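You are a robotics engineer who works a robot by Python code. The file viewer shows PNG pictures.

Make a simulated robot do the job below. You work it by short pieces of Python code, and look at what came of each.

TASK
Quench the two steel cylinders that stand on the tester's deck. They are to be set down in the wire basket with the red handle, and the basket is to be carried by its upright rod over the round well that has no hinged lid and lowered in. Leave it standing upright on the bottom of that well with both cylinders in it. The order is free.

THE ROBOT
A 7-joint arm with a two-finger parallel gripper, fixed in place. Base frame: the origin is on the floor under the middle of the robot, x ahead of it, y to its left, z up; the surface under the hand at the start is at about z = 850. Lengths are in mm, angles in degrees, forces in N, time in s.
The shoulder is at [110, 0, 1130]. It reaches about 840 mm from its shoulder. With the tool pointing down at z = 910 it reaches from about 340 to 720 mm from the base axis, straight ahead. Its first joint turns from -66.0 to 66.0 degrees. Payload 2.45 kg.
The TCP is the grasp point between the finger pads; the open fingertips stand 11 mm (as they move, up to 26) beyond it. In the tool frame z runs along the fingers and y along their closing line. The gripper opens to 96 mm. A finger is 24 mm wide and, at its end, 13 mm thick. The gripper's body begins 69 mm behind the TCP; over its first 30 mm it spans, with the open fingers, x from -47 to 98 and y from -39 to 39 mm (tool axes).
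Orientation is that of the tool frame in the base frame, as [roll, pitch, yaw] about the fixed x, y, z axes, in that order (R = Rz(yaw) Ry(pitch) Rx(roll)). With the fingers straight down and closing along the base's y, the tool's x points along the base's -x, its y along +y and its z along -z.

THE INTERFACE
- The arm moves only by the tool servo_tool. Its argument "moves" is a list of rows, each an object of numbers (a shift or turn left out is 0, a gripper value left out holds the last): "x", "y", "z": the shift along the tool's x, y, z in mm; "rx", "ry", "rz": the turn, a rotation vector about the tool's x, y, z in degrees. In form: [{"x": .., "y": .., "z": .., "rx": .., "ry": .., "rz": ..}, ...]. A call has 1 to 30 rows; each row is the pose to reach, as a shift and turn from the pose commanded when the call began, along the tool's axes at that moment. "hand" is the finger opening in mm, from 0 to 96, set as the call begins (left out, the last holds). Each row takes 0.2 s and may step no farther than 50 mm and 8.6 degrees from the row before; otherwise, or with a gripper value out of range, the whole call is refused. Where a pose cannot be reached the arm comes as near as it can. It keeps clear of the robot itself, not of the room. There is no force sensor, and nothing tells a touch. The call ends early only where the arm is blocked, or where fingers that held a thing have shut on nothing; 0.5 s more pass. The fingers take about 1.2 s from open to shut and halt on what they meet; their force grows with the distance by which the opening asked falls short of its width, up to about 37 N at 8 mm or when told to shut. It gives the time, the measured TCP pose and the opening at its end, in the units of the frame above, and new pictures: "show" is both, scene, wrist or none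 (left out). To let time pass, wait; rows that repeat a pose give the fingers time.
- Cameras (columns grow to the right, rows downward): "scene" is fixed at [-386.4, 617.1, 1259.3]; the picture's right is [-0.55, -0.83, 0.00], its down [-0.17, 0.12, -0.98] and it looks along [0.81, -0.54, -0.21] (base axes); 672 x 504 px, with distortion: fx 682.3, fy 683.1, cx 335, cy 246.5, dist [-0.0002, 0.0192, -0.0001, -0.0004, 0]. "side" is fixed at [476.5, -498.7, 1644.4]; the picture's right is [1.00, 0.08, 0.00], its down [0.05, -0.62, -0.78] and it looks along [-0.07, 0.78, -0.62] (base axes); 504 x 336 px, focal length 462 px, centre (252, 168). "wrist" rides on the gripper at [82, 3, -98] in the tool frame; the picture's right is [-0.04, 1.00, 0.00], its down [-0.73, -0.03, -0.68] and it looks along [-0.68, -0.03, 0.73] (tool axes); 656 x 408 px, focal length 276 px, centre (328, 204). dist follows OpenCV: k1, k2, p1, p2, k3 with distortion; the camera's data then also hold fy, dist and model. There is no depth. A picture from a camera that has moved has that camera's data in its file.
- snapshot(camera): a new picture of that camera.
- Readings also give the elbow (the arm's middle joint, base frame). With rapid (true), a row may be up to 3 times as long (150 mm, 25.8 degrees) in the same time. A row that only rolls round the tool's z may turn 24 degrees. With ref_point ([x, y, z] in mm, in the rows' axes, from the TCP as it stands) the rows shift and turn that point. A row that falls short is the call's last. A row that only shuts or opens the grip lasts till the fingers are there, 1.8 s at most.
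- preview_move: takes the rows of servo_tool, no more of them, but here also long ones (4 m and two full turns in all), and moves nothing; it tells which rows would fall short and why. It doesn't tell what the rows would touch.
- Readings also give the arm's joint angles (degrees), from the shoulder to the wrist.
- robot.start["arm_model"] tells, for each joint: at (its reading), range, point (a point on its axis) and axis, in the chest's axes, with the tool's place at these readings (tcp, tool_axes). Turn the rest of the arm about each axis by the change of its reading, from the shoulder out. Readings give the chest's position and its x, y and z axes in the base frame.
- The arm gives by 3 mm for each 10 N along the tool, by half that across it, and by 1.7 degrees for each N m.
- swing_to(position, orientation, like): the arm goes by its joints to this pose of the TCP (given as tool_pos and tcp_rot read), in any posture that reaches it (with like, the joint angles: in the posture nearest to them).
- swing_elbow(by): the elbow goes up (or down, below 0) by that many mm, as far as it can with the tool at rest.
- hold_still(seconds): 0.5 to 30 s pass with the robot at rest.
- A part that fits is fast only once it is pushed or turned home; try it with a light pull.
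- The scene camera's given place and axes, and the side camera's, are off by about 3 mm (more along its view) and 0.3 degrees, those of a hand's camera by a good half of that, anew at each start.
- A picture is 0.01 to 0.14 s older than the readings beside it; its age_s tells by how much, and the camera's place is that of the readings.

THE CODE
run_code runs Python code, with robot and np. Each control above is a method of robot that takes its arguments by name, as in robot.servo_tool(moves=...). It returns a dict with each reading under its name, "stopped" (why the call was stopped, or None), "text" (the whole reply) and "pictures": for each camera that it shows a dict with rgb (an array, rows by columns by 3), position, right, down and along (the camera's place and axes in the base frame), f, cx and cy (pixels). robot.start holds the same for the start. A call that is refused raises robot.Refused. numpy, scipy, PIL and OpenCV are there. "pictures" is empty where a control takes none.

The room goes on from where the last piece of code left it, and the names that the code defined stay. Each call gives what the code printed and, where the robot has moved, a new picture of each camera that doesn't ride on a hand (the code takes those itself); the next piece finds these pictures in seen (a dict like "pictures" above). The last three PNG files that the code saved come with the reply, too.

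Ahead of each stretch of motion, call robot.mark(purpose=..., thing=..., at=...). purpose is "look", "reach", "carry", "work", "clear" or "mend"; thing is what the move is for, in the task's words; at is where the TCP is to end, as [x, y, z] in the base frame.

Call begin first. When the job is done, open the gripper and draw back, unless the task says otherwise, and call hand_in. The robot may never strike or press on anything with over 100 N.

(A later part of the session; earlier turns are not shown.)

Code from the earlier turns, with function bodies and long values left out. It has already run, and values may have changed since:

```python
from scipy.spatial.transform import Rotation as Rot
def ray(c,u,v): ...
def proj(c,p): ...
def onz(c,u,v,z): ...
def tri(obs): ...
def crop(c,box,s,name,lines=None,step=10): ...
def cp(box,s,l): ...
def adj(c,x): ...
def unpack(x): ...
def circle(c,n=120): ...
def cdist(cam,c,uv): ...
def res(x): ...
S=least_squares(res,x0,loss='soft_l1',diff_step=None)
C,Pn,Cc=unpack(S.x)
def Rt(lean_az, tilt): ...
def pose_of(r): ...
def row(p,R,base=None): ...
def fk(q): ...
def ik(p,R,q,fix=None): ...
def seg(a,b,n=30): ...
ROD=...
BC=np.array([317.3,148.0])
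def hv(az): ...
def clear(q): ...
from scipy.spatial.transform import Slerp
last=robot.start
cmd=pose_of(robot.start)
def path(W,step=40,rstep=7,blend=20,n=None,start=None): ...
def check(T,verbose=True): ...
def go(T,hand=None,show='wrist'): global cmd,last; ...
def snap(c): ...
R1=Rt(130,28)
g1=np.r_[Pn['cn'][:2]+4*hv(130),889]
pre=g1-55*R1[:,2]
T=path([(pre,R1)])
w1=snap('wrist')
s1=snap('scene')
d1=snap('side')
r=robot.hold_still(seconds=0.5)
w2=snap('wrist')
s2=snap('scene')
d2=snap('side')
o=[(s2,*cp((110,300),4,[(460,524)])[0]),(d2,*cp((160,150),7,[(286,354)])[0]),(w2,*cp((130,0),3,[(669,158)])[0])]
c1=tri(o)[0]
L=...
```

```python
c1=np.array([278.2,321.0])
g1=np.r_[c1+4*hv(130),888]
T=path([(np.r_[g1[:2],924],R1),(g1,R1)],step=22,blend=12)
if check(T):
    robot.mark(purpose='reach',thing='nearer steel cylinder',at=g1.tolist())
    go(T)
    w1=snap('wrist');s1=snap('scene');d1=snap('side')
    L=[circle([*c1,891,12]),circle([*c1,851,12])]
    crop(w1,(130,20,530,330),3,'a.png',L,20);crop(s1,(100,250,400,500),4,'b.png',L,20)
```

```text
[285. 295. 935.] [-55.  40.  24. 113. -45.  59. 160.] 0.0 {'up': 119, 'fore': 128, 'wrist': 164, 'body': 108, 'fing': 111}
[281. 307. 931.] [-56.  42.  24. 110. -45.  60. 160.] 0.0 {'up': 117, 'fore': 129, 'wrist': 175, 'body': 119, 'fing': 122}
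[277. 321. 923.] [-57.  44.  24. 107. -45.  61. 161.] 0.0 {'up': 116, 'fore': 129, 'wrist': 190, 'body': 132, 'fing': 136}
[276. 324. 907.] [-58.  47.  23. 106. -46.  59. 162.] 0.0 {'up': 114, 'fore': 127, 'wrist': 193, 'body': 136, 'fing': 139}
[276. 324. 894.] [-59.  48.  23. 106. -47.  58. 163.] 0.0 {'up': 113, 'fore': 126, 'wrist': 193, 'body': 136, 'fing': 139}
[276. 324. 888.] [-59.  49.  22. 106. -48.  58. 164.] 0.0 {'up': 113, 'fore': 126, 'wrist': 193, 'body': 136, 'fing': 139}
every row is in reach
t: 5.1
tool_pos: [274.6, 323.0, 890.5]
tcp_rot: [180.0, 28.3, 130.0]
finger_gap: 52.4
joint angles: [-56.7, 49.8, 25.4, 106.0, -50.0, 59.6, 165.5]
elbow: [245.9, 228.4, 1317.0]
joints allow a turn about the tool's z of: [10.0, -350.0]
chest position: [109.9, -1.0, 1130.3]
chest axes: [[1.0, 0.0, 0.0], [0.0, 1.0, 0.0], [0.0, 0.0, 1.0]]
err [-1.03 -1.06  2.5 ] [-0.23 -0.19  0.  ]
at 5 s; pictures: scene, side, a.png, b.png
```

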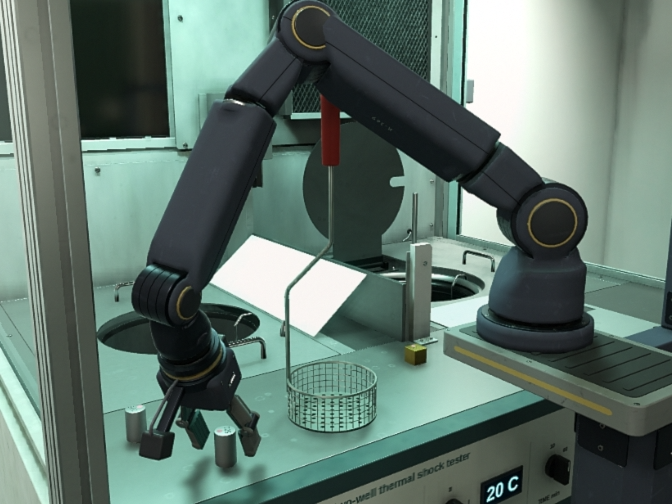

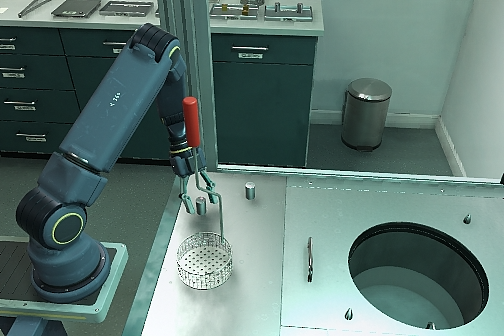

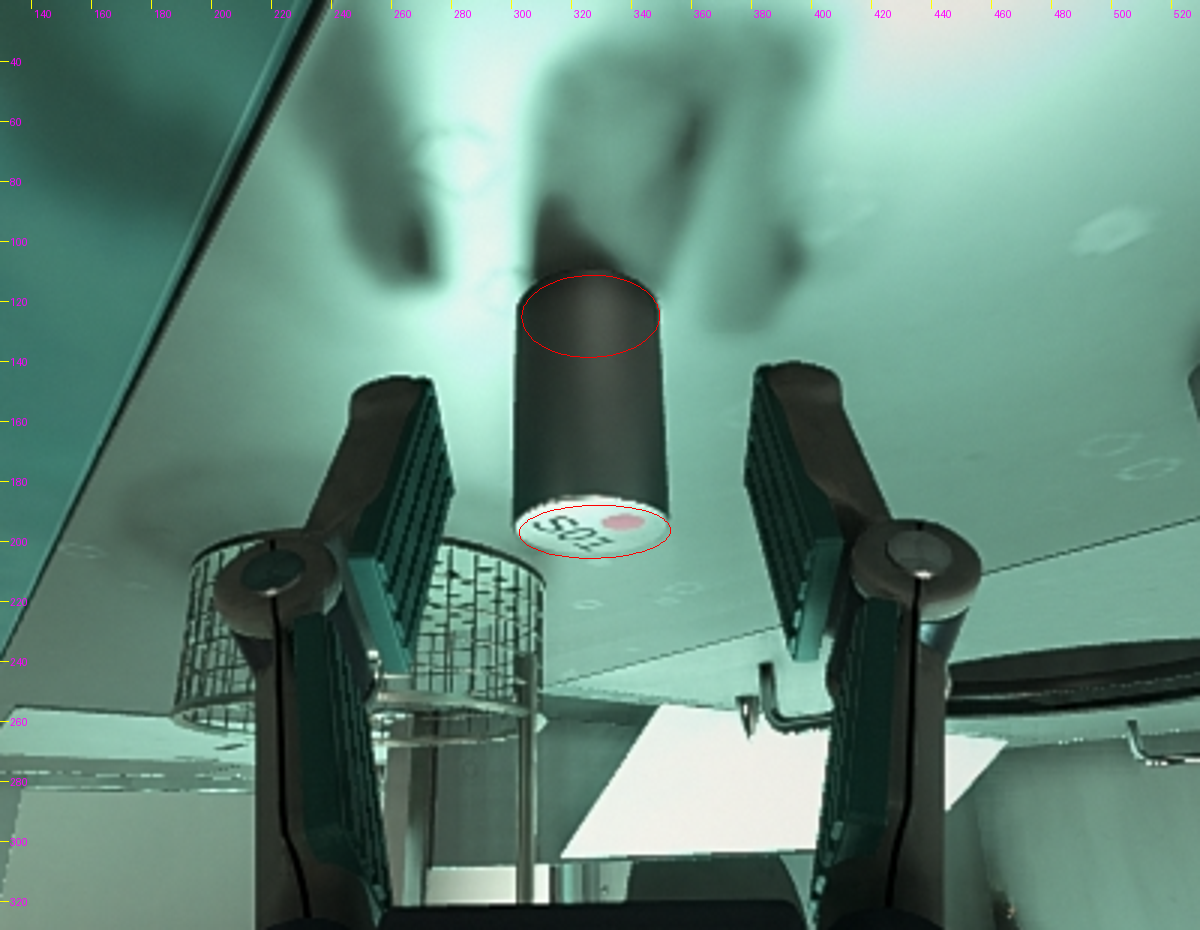

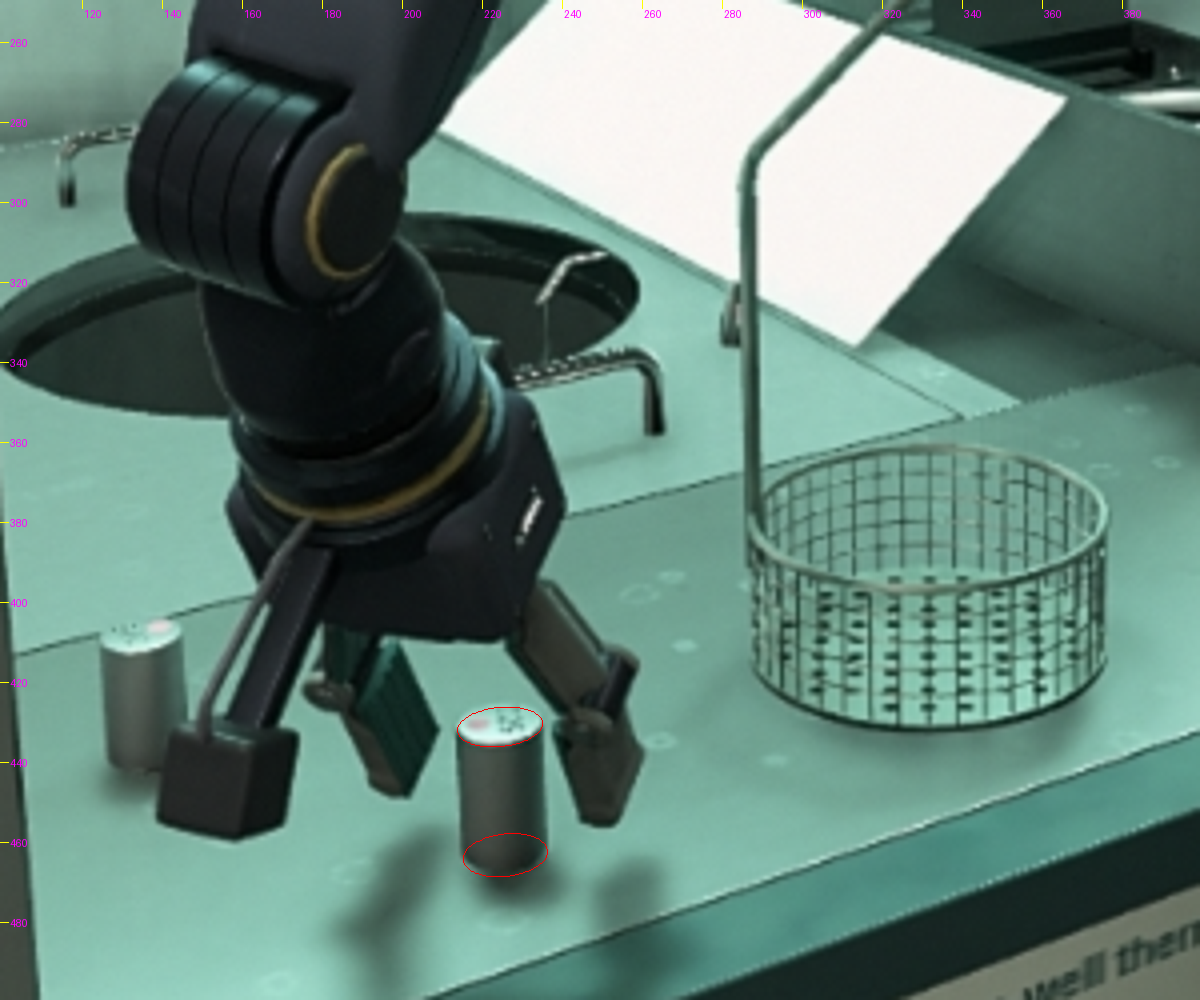

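```python
last=robot.servo_tool(moves=[{}],hand=0,show='wrist');print(last['text'])
G1=pose_of(last)
w1=snap('wrist');crop(w1,(130,20,530,330),3,'a.png',L,20)
def B(off,lat,z,az=130): return np.r_[BC+off*hv(az)+lat*hv(az+90),z]
T=path([(np.r_[g1[:2],935],R1),(B(85,10,951),R1),(B(46,12,951),R1)],step=32,blend=25)
check(T)
for j1 in (-60,-54,-48,-42):
    for p in (B(46,12,951),B(25,10,925),B(5,9,902),B(-13,8,893)):
        q=np.array([j1,36,0,140,-60,30,165.]);q,e=ik(p,R1,q,0);print(p.round(),q.round(),round(e,3),clear(q))
```

```text
t: 6.5
tool_pos: [274.6, 323.2, 890.5]
tcp_rot: [180.0, 28.0, 129.9]
finger_gap: 24.9
joint angles: [-56.5, 49.7, 25.4, 106.2, -49.9, 59.3, 165.4]
elbow: [247.3, 227.0, 1318.5]
joints allow a turn about the tool's z of: [10.0, -350.0]
chest position: [109.9, -1.0, 1130.3]
chest axes: [[1.0, 0.0, 0.0], [0.0, 1.0, 0.0], [0.0, 0.0, 1.0]]
[276. 324. 898.] [-56.  49.  26. 106. -49.  60. 165.] 0.0 {'up': 105, 'fore': 117, 'wrist': 193, 'body': 136, 'fing': 139}
[275. 323. 918.] [-55.  46.  27. 107. -48.  62. 163.] 0.0 {'up': 107, 'fore': 120, 'wrist': 192, 'body': 135, 'fing': 139}
[273. 310. 935.] [-54.  42.  28. 110. -46.  62. 162.] 0.0 {'up': 113, 'fore': 125, 'wrist': 183, 'body': 127, 'fing': 130}
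[268. 283. 941.] [-53.  38.  28. 116. -47.  59. 164.] 0.0 {'up': 121, 'fore': 128, 'wrist': 165, 'body': 109, 'fing': 113}
[264. 255. 944.] [-51.  35.  29. 123. -47.  57. 165.] 0.0 {'up': 130, 'fore': 130, 'wrist': 149, 'body': 91, 'fing': 94}
[259. 227. 948.] [-50.  31.  29. 129. -47.  54. 166.] 0.0 {'up': 142, 'fore': 130, 'wrist': 137, 'body': 73, 'fing': 77}
[262. 200. 951.] [-48.  28.  28. 134. -48.  51. 166.] 0.0 {'up': 151, 'fore': 124, 'wrist': 120, 'body': 55, 'fing': 59}
[272. 184. 951.] [-45.  26.  27. 137. -50.  49. 165.] 0.0 {'up': 154, 'fore': 114, 'wrist': 103, 'body': 37, 'fing': 44}
[279. 176. 951.] [-44.  26.  27. 138. -51.  48. 165.] 0.0 {'up': 156, 'fore': 109, 'wrist': 94, 'body': 28, 'fing': 37}
every row is in reach
[279. 176. 951.] [-60.  24.   9. 138. -44.  42. 158.] 0.0 {'up': 176, 'fore': 129, 'wrist': 94, 'body': 28, 'fing': 37}
[294. 161. 925.] [-60.  28.   4. 140. -51.  36. 162.] 0.0 {'up': 159, 'fore': 115, 'wrist': 82, 'body': 21, 'fing': 27}
[307. 146. 902.] [-60.  33.  -0. 140. -59.  31. 168.] 0.0 {'up': 144, 'fore': 105, 'wrist': 73, 'body': 15, 'fing': 26}
[320. 133. 893.] [-60.  35.  -5. 141. -64.  27. 170.] 0.0 {'up': 137, 'fore': 88, 'wrist': 66, 'body': 14, 'fing': 25}
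[279. 176. 951.] [-54.  24.  15. 138. -47.  44. 160.] 0.0 {'up': 169, 'fore': 122, 'wrist': 94, 'body': 28, 'fing': 37}
[294. 161. 925.] [-54.  29.  11. 140. -55.  39. 165.] 0.0 {'up': 151, 'fore': 106, 'wrist': 82, 'body': 21, 'fing': 27}
[307. 146. 902.] [-54.  33.   6. 140. -63.  34. 171.] 0.0 {'up': 134, 'fore': 94, 'wrist': 73, 'body': 15, 'fing': 26}
[320. 133. 893.] [-54.  35.   2. 141. -68.  30. 172.] 0.003 {'up': 127, 'fore': 84, 'wrist': 65, 'body': 14, 'fing': 24}
[279. 176. 951.] [-48.  25.  22. 138. -49.  46. 163.] 0.0 {'up': 161, 'fore': 114, 'wrist': 94, 'body': 28, 'fing': 37}
[294. 161. 925.] [-48.  29.  17. 140. -58.  41. 168.] 0.0 {'up': 142, 'fore': 97, 'wrist': 82, 'body': 21, 'fing': 27}
[307. 146. 902.] [-48.  34.  12. 140. -65.  37. 172.] 0.008 {'up': 124, 'fore': 82, 'wrist': 72, 'body': 14, 'fing': 25}
[320. 133. 893.] [-48.  35.   8. 140. -69.  34. 172.] 0.016 {'up': 118, 'fore': 71, 'wrist': 63, 'body': 12, 'fing': 23}
[279. 176. 951.] [-42.  26.  29. 138. -52.  49. 166.] 0.0 {'up': 153, 'fore': 105, 'wrist': 94, 'body': 28, 'fing': 37}
[294. 161. 925.] [-42.  31.  24. 140. -60.  44. 171.] 0.0 {'up': 133, 'fore': 86, 'wrist': 82, 'body': 21, 'fing': 27}
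[307. 146. 902.] [-42.  34.  19. 140. -66.  40. 172.] 0.022 {'up': 116, 'fore': 69, 'wrist': 70, 'body': 11, 'fing': 23}
[320. 133. 893.] [-42.  35.  14. 140. -70.  37. 172.] 0.029 {'up': 110, 'fore': 58, 'wrist': 61, 'body': 11, 'fing': 21}
at 7 s; pictures: scene, side, a.png
```

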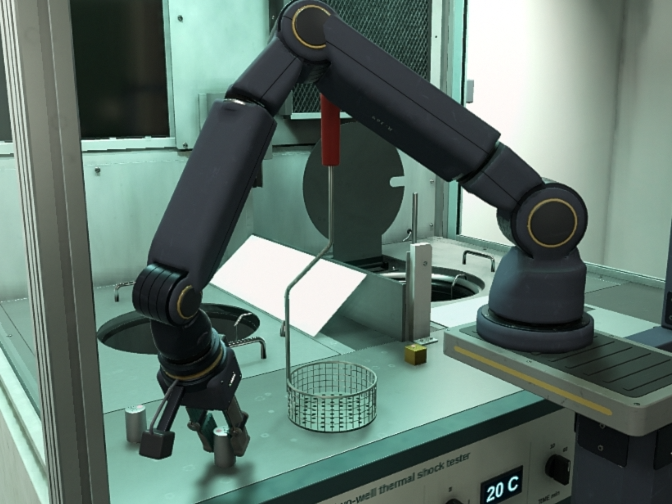

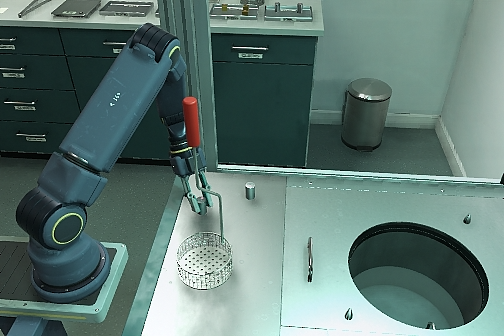

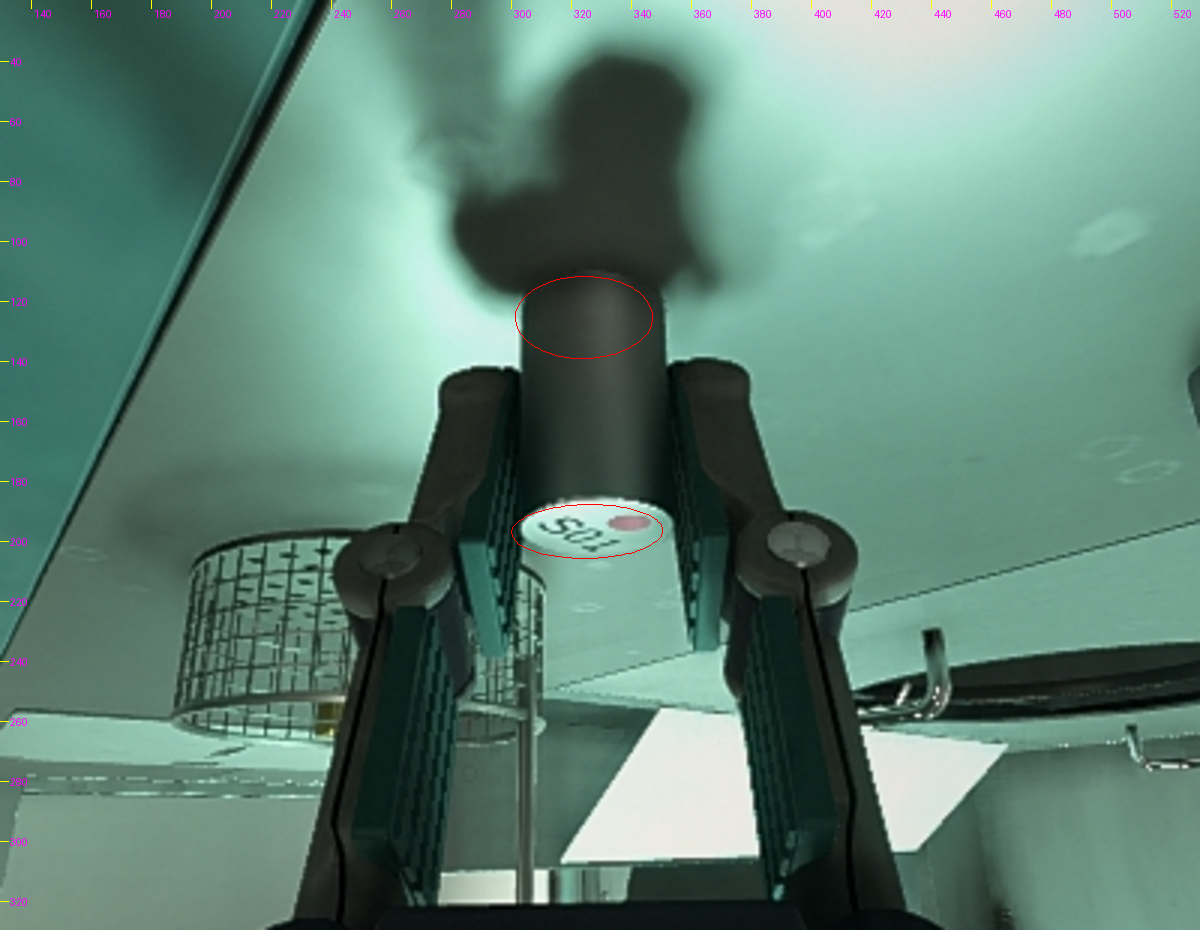

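```python
T=path([(np.r_[g1[:2],935],R1),(B(85,10,954),R1),(B(42,12,953),R1)],step=32,blend=25)
robot.mark(purpose='carry',thing='steel cylinder into the wire basket',at=B(-12,8,893).tolist())
go(T)
def views(L=None,sb=(160,60,460,460),db=(110,50,290,300)):
    global w1,s1,d1
    w1=snap('wrist');s1=snap('scene');d1=snap('side')
    crop(w1,(100,0,560,330),3,'a.png',L,20);crop(s1,sb,3,'b.png',L,20);crop(d1,db,5,'c.png',L,20)
views([circle(Cc['rim']),circle(Cc['bot']),ROD[:30]])
print(clear(np.array(last['joint angles'])))
```

```text
t: 8.8
tool_pos: [280.6, 171.8, 955.9]
tcp_rot: [180.0, 28.0, 129.9]
finger_gap: 24.9
joint angles: [-44.0, 24.3, 25.7, 138.7, -50.4, 47.2, 163.2]
elbow: [211.9, 120.0, 1414.8]
joints allow a turn about the tool's z of: [10.0, -360.0]
chest position: [109.9, -1.0, 1130.3]
chest axes: [[1.0, 0.0, 0.0], [0.0, 1.0, 0.0], [0.0, 0.0, 1.0]]
err [-0.51 -0.66  2.9 ] [ 0.  -0.  -0.1]
{'up': 161, 'fore': 108, 'wrist': 90, 'body': 24, 'fing': 35}
at 9 s; pictures: scene, side, a.png, b.png, c.png
```

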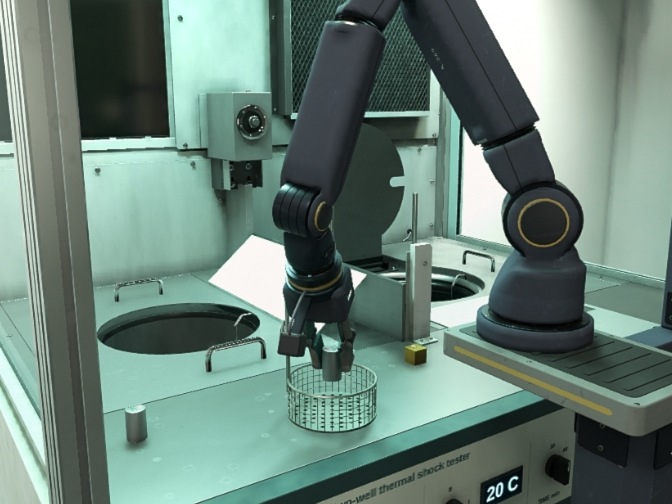

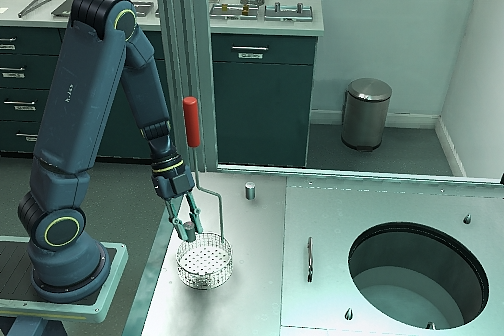

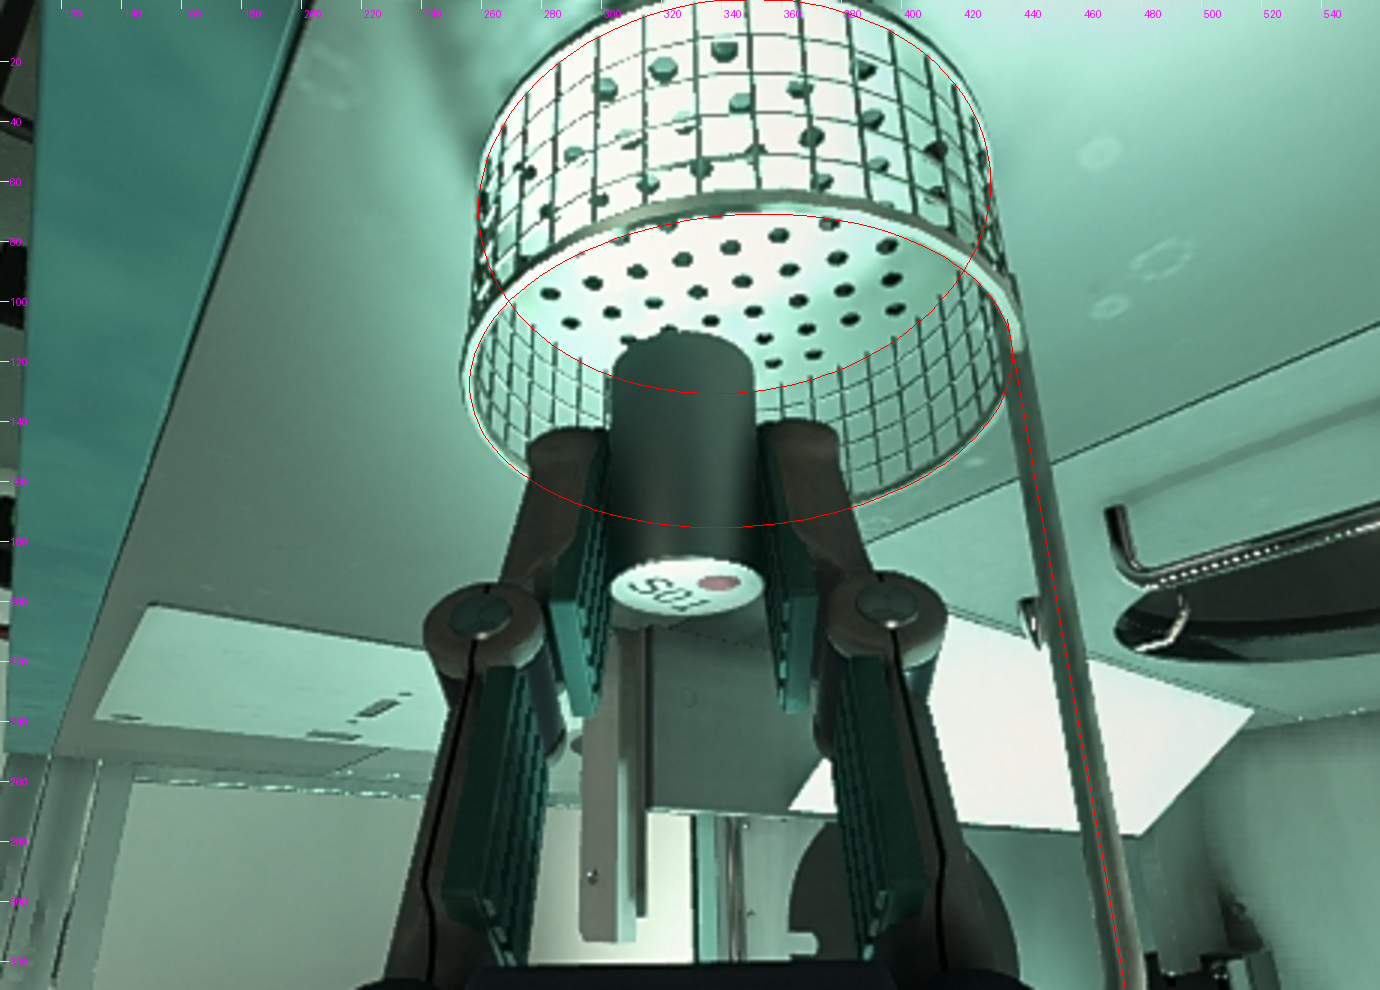

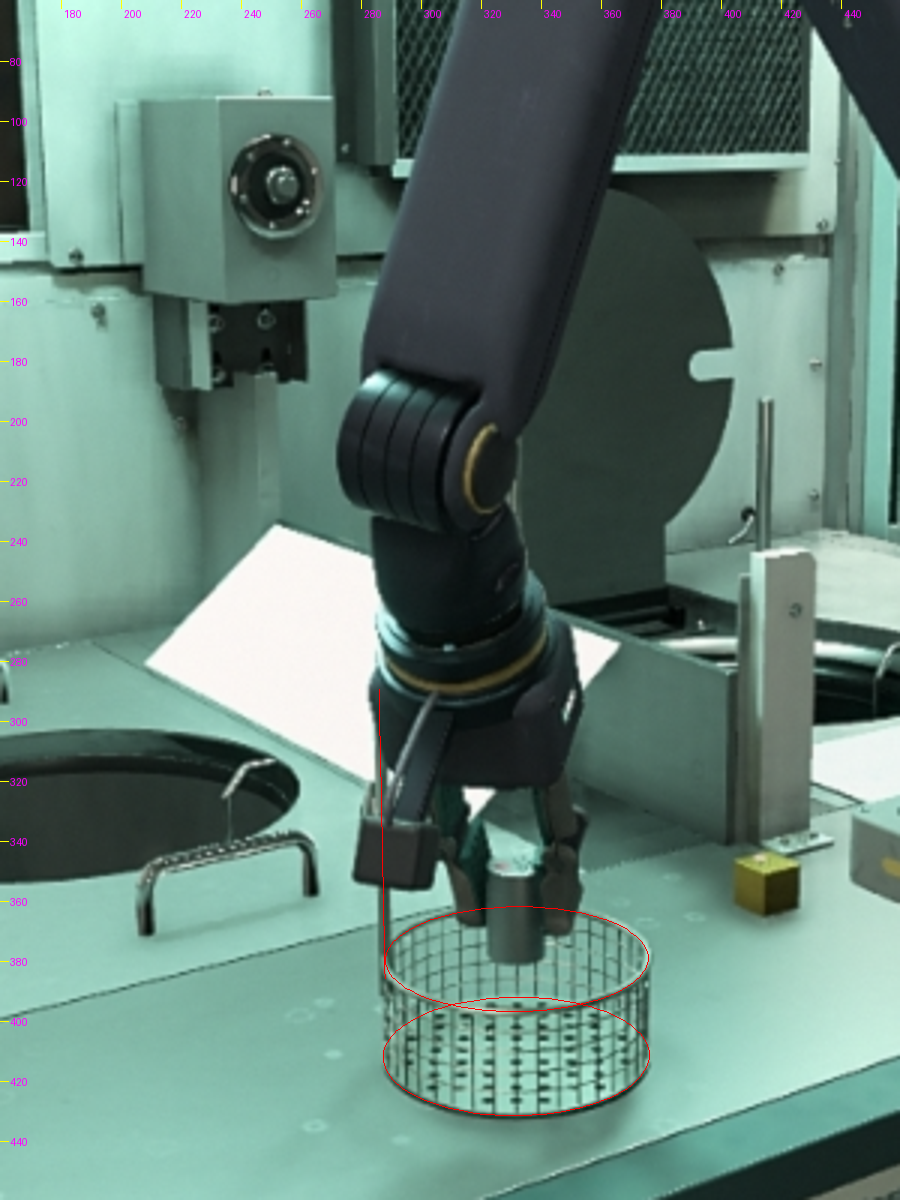

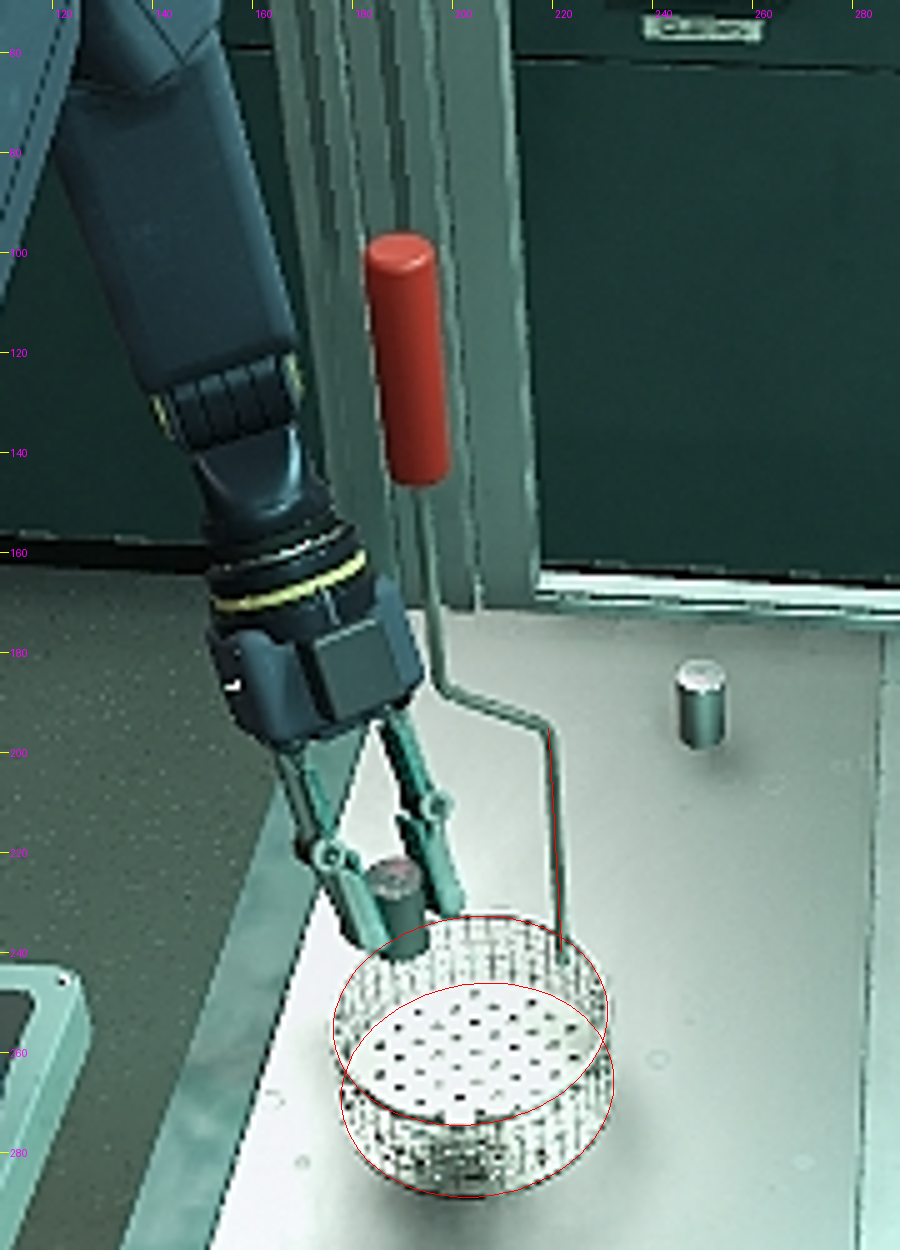

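```python
cmd=(pose_of(last)[0],cmd[1])
T=path([(B(24,12,918),R1),(B(-6,10,900),R1),(B(-11,10,893),R1)],step=22,blend=10)
if check(T):
    go(T)
    views([circle(Cc['rim']),circle(Cc['bot']),ROD])
    print(clear(np.array(last['joint angles'])))
```

```text
[283. 170. 949.] [-44.  25.  25. 139. -52.  46. 164.] 0.0 {'up': 157, 'fore': 105, 'wrist': 88, 'body': 23, 'fing': 34}
[287. 165. 936.] [-45.  28.  23. 139. -56.  44. 167.] 0.0 {'up': 147, 'fore': 99, 'wrist': 86, 'body': 24, 'fing': 31}
[294. 157. 918.] [-45.  31.  20. 140. -61.  42. 171.] 0.0 {'up': 133, 'fore': 89, 'wrist': 84, 'body': 23, 'fing': 28}
[306. 145. 907.] [-49.  32.  12. 141. -65.  37. 172.] 0.0 {'up': 130, 'fore': 85, 'wrist': 75, 'body': 14, 'fing': 27}
[314. 137. 899.] [-53.  34.   4. 141. -66.  32. 172.] 0.0 {'up': 130, 'fore': 87, 'wrist': 70, 'body': 11, 'fing': 27}
[317. 133. 893.] [-57.  35.  -1. 141. -67.  29. 172.] 0.0 {'up': 132, 'fore': 91, 'wrist': 68, 'body': 15, 'fing': 27}
every row is in reach
t: 10.4
tool_pos: [316.9, 133.1, 894.0]
tcp_rot: [-179.9, 28.1, 129.9]
finger_gap: 24.9
joint angles: [-56.1, 34.6, 0.1, 141.2, -66.5, 29.5, 171.7]
elbow: [226.7, 171.8, 1380.3]
joints allow a turn about the tool's z of: [0.0, -350.0]
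chest position: [109.9, -1.0, 1130.3]
chest axes: [[1.0, 0.0, 0.0], [0.0, 1.0, 0.0], [0.0, 0.0, 1.0]]
err [ 0.19 -0.05  1.  ] [-0.13  0.   -0.15]
{'up': 131, 'fore': 89, 'wrist': 68, 'body': 14, 'fing': 26}
at 10 s; pictures: scene, side, a.png, b.png, c.png
```

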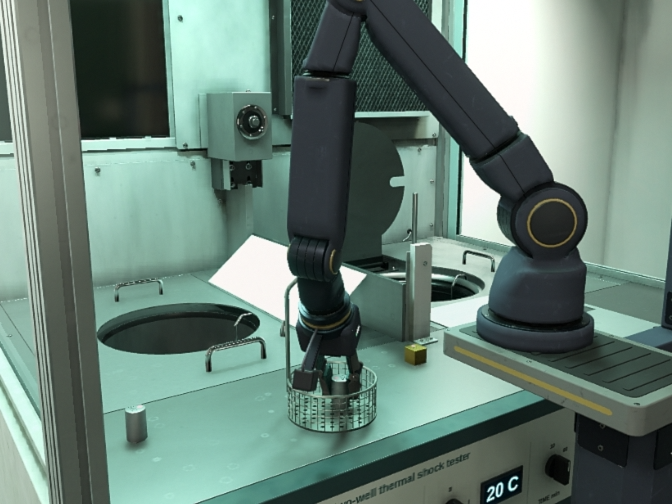

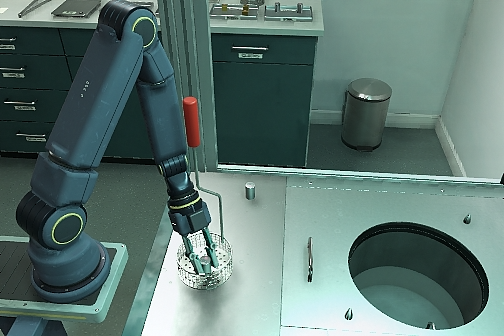

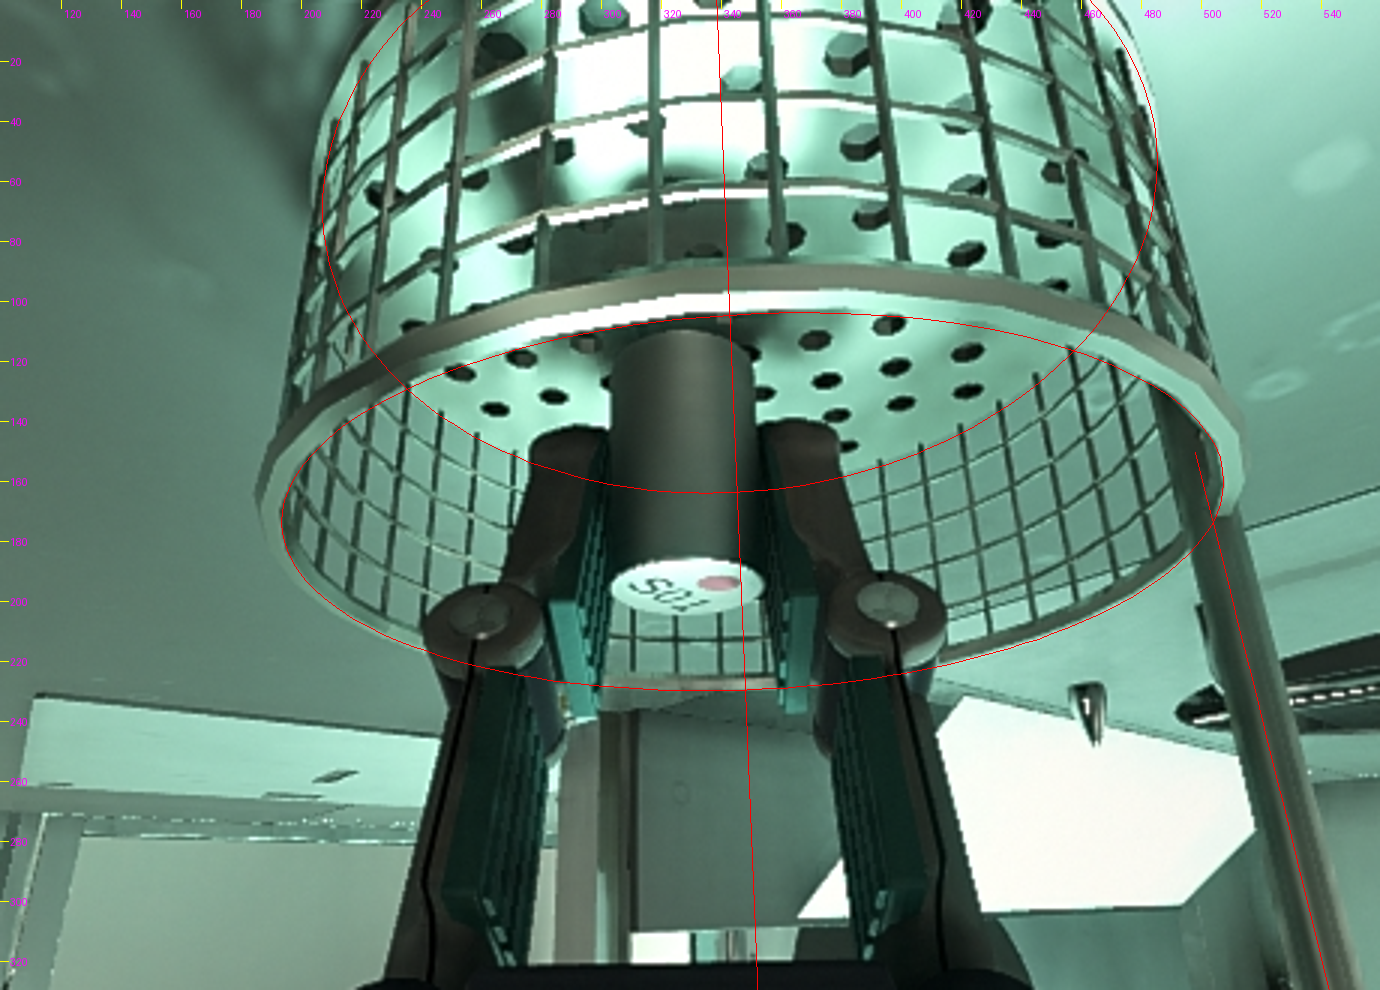

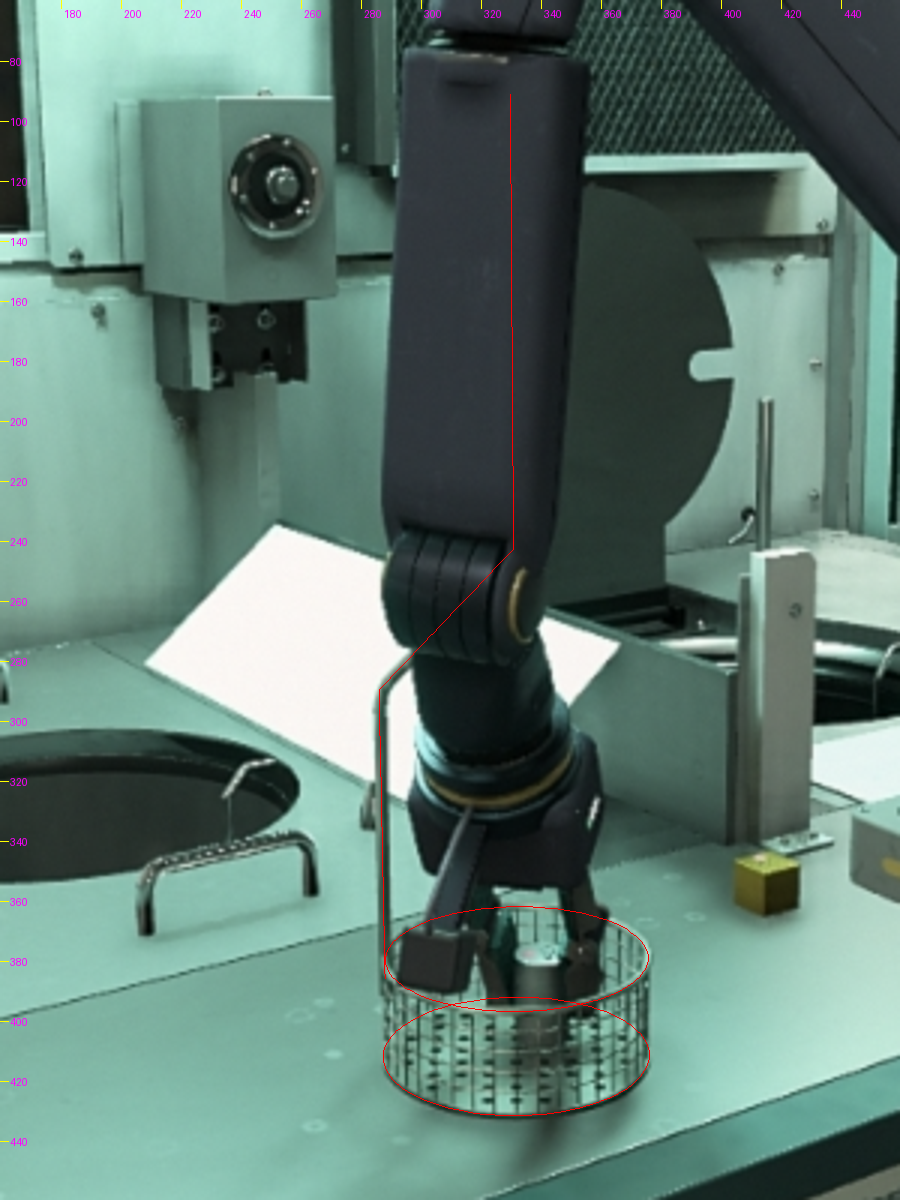

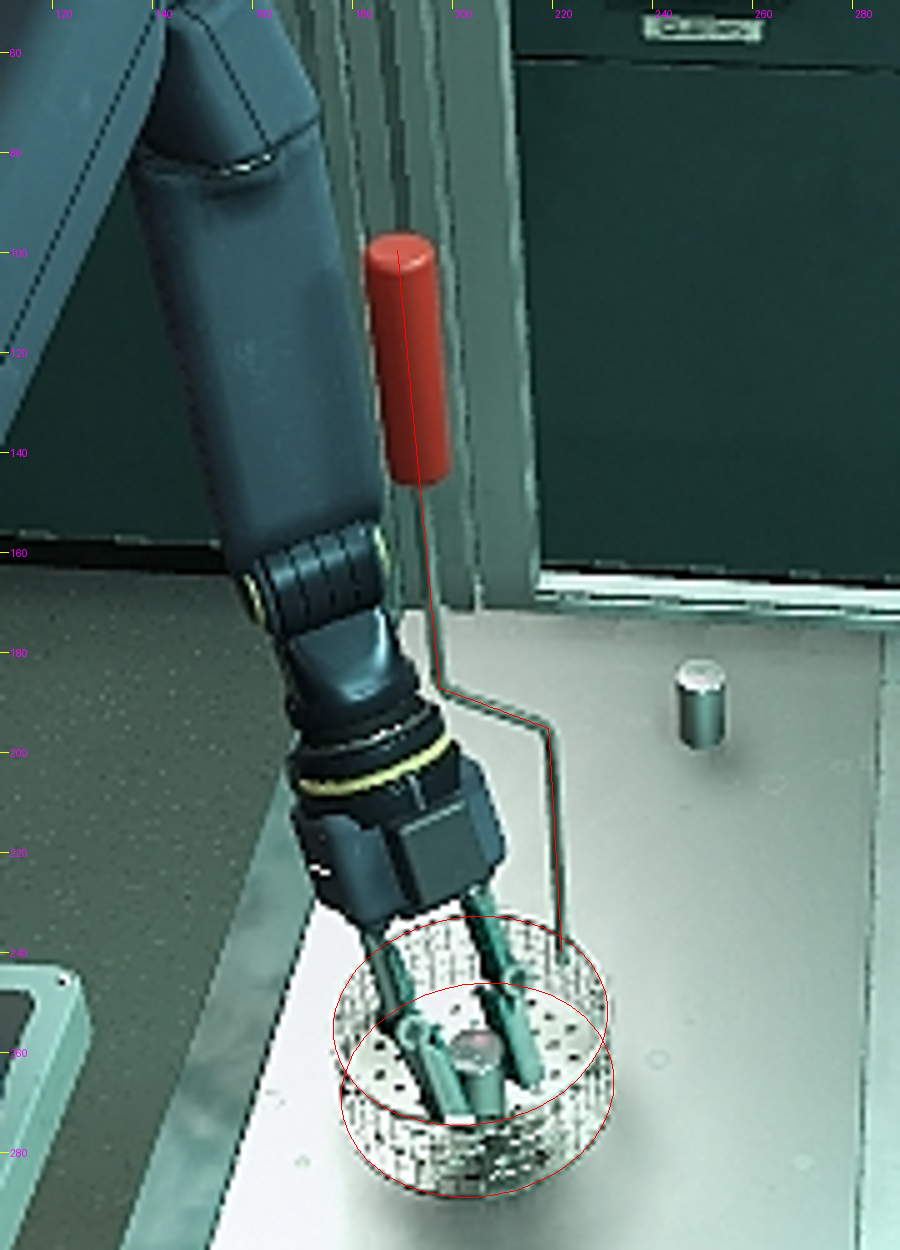

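```python
robot.mark(purpose='clear',thing='steel cylinder in the wire basket',at=B(60,10,950).tolist())
p=cmd[0]+[0,0,-1]
go([(p,R1)]*2,hand=38)
views([circle(Cc['rim']),circle([*Pn['cf'],12.5])],sb=(100,160,400,460))
cf=Pn['cf'][:2]+[-0.5,0.5]
for az in (130,150,165,180):
    R2=Rt(az,28); g2=np.r_[cf+4*hv(az),890]
    q,e=ik(g2,R2,last['joint angles']);J=fk(q)[2];print(az,q.round(),e,clear(q),J[5],g2+R2@[98,15,-90])
```

```text
t: 11.3
tool_pos: [317.5, 135.1, 892.9]
tcp_rot: [-179.9, 28.1, 129.9]
finger_gap: 38.2
joint angles: [-56.4, 35.1, 0.1, 141.1, -67.0, 29.4, 172.5]
elbow: [226.3, 173.7, 1376.9]
joints allow a turn about the tool's z of: [0.0, -350.0]
chest position: [109.9, -1.0, 1130.3]
chest axes: [[1.0, 0.0, 0.0], [0.0, 1.0, 0.0], [0.0, 0.0, 1.0]]
err [0.79 1.95 0.9 ] [-0.13  0.   -0.15]
130 [-57.  59.  14.  78. -42.  65. 141.] 5.903326951925042e-06 {'up': 99, 'fore': 113, 'wrist': 230, 'body': 163, 'fing': 165} [ 324.43  468.43 1081.24] [318.49 498.81 923.46]
150 [-57.  55.  15.  88. -52.  55. 133.] 1.5486784629742381e-06 {'up': 98, 'fore': 110, 'wrist': 216, 'body': 157, 'fing': 158} [ 300.83  440.31 1081.24] [284.86 466.83 923.46]
165 [-56.  51.  14.  96. -60.  46. 128.] 7.822620214887614e-06 {'up': 97, 'fore': 109, 'wrist': 204, 'body': 157, 'fing': 157} [ 290.27  414.82 1081.24] [267.98 436.31 923.46]
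180 [-56.  48.  13. 103. -69.  37. 124.] 2.3339494946035255e-05 {'up': 98, 'fore': 110, 'wrist': 191, 'body': 152, 'fing': 152} [ 286.66  387.47 1081.25] [259.57 402.45 923.46]
at 11 s; pictures: scene, side, a.png, b.png, c.png
```

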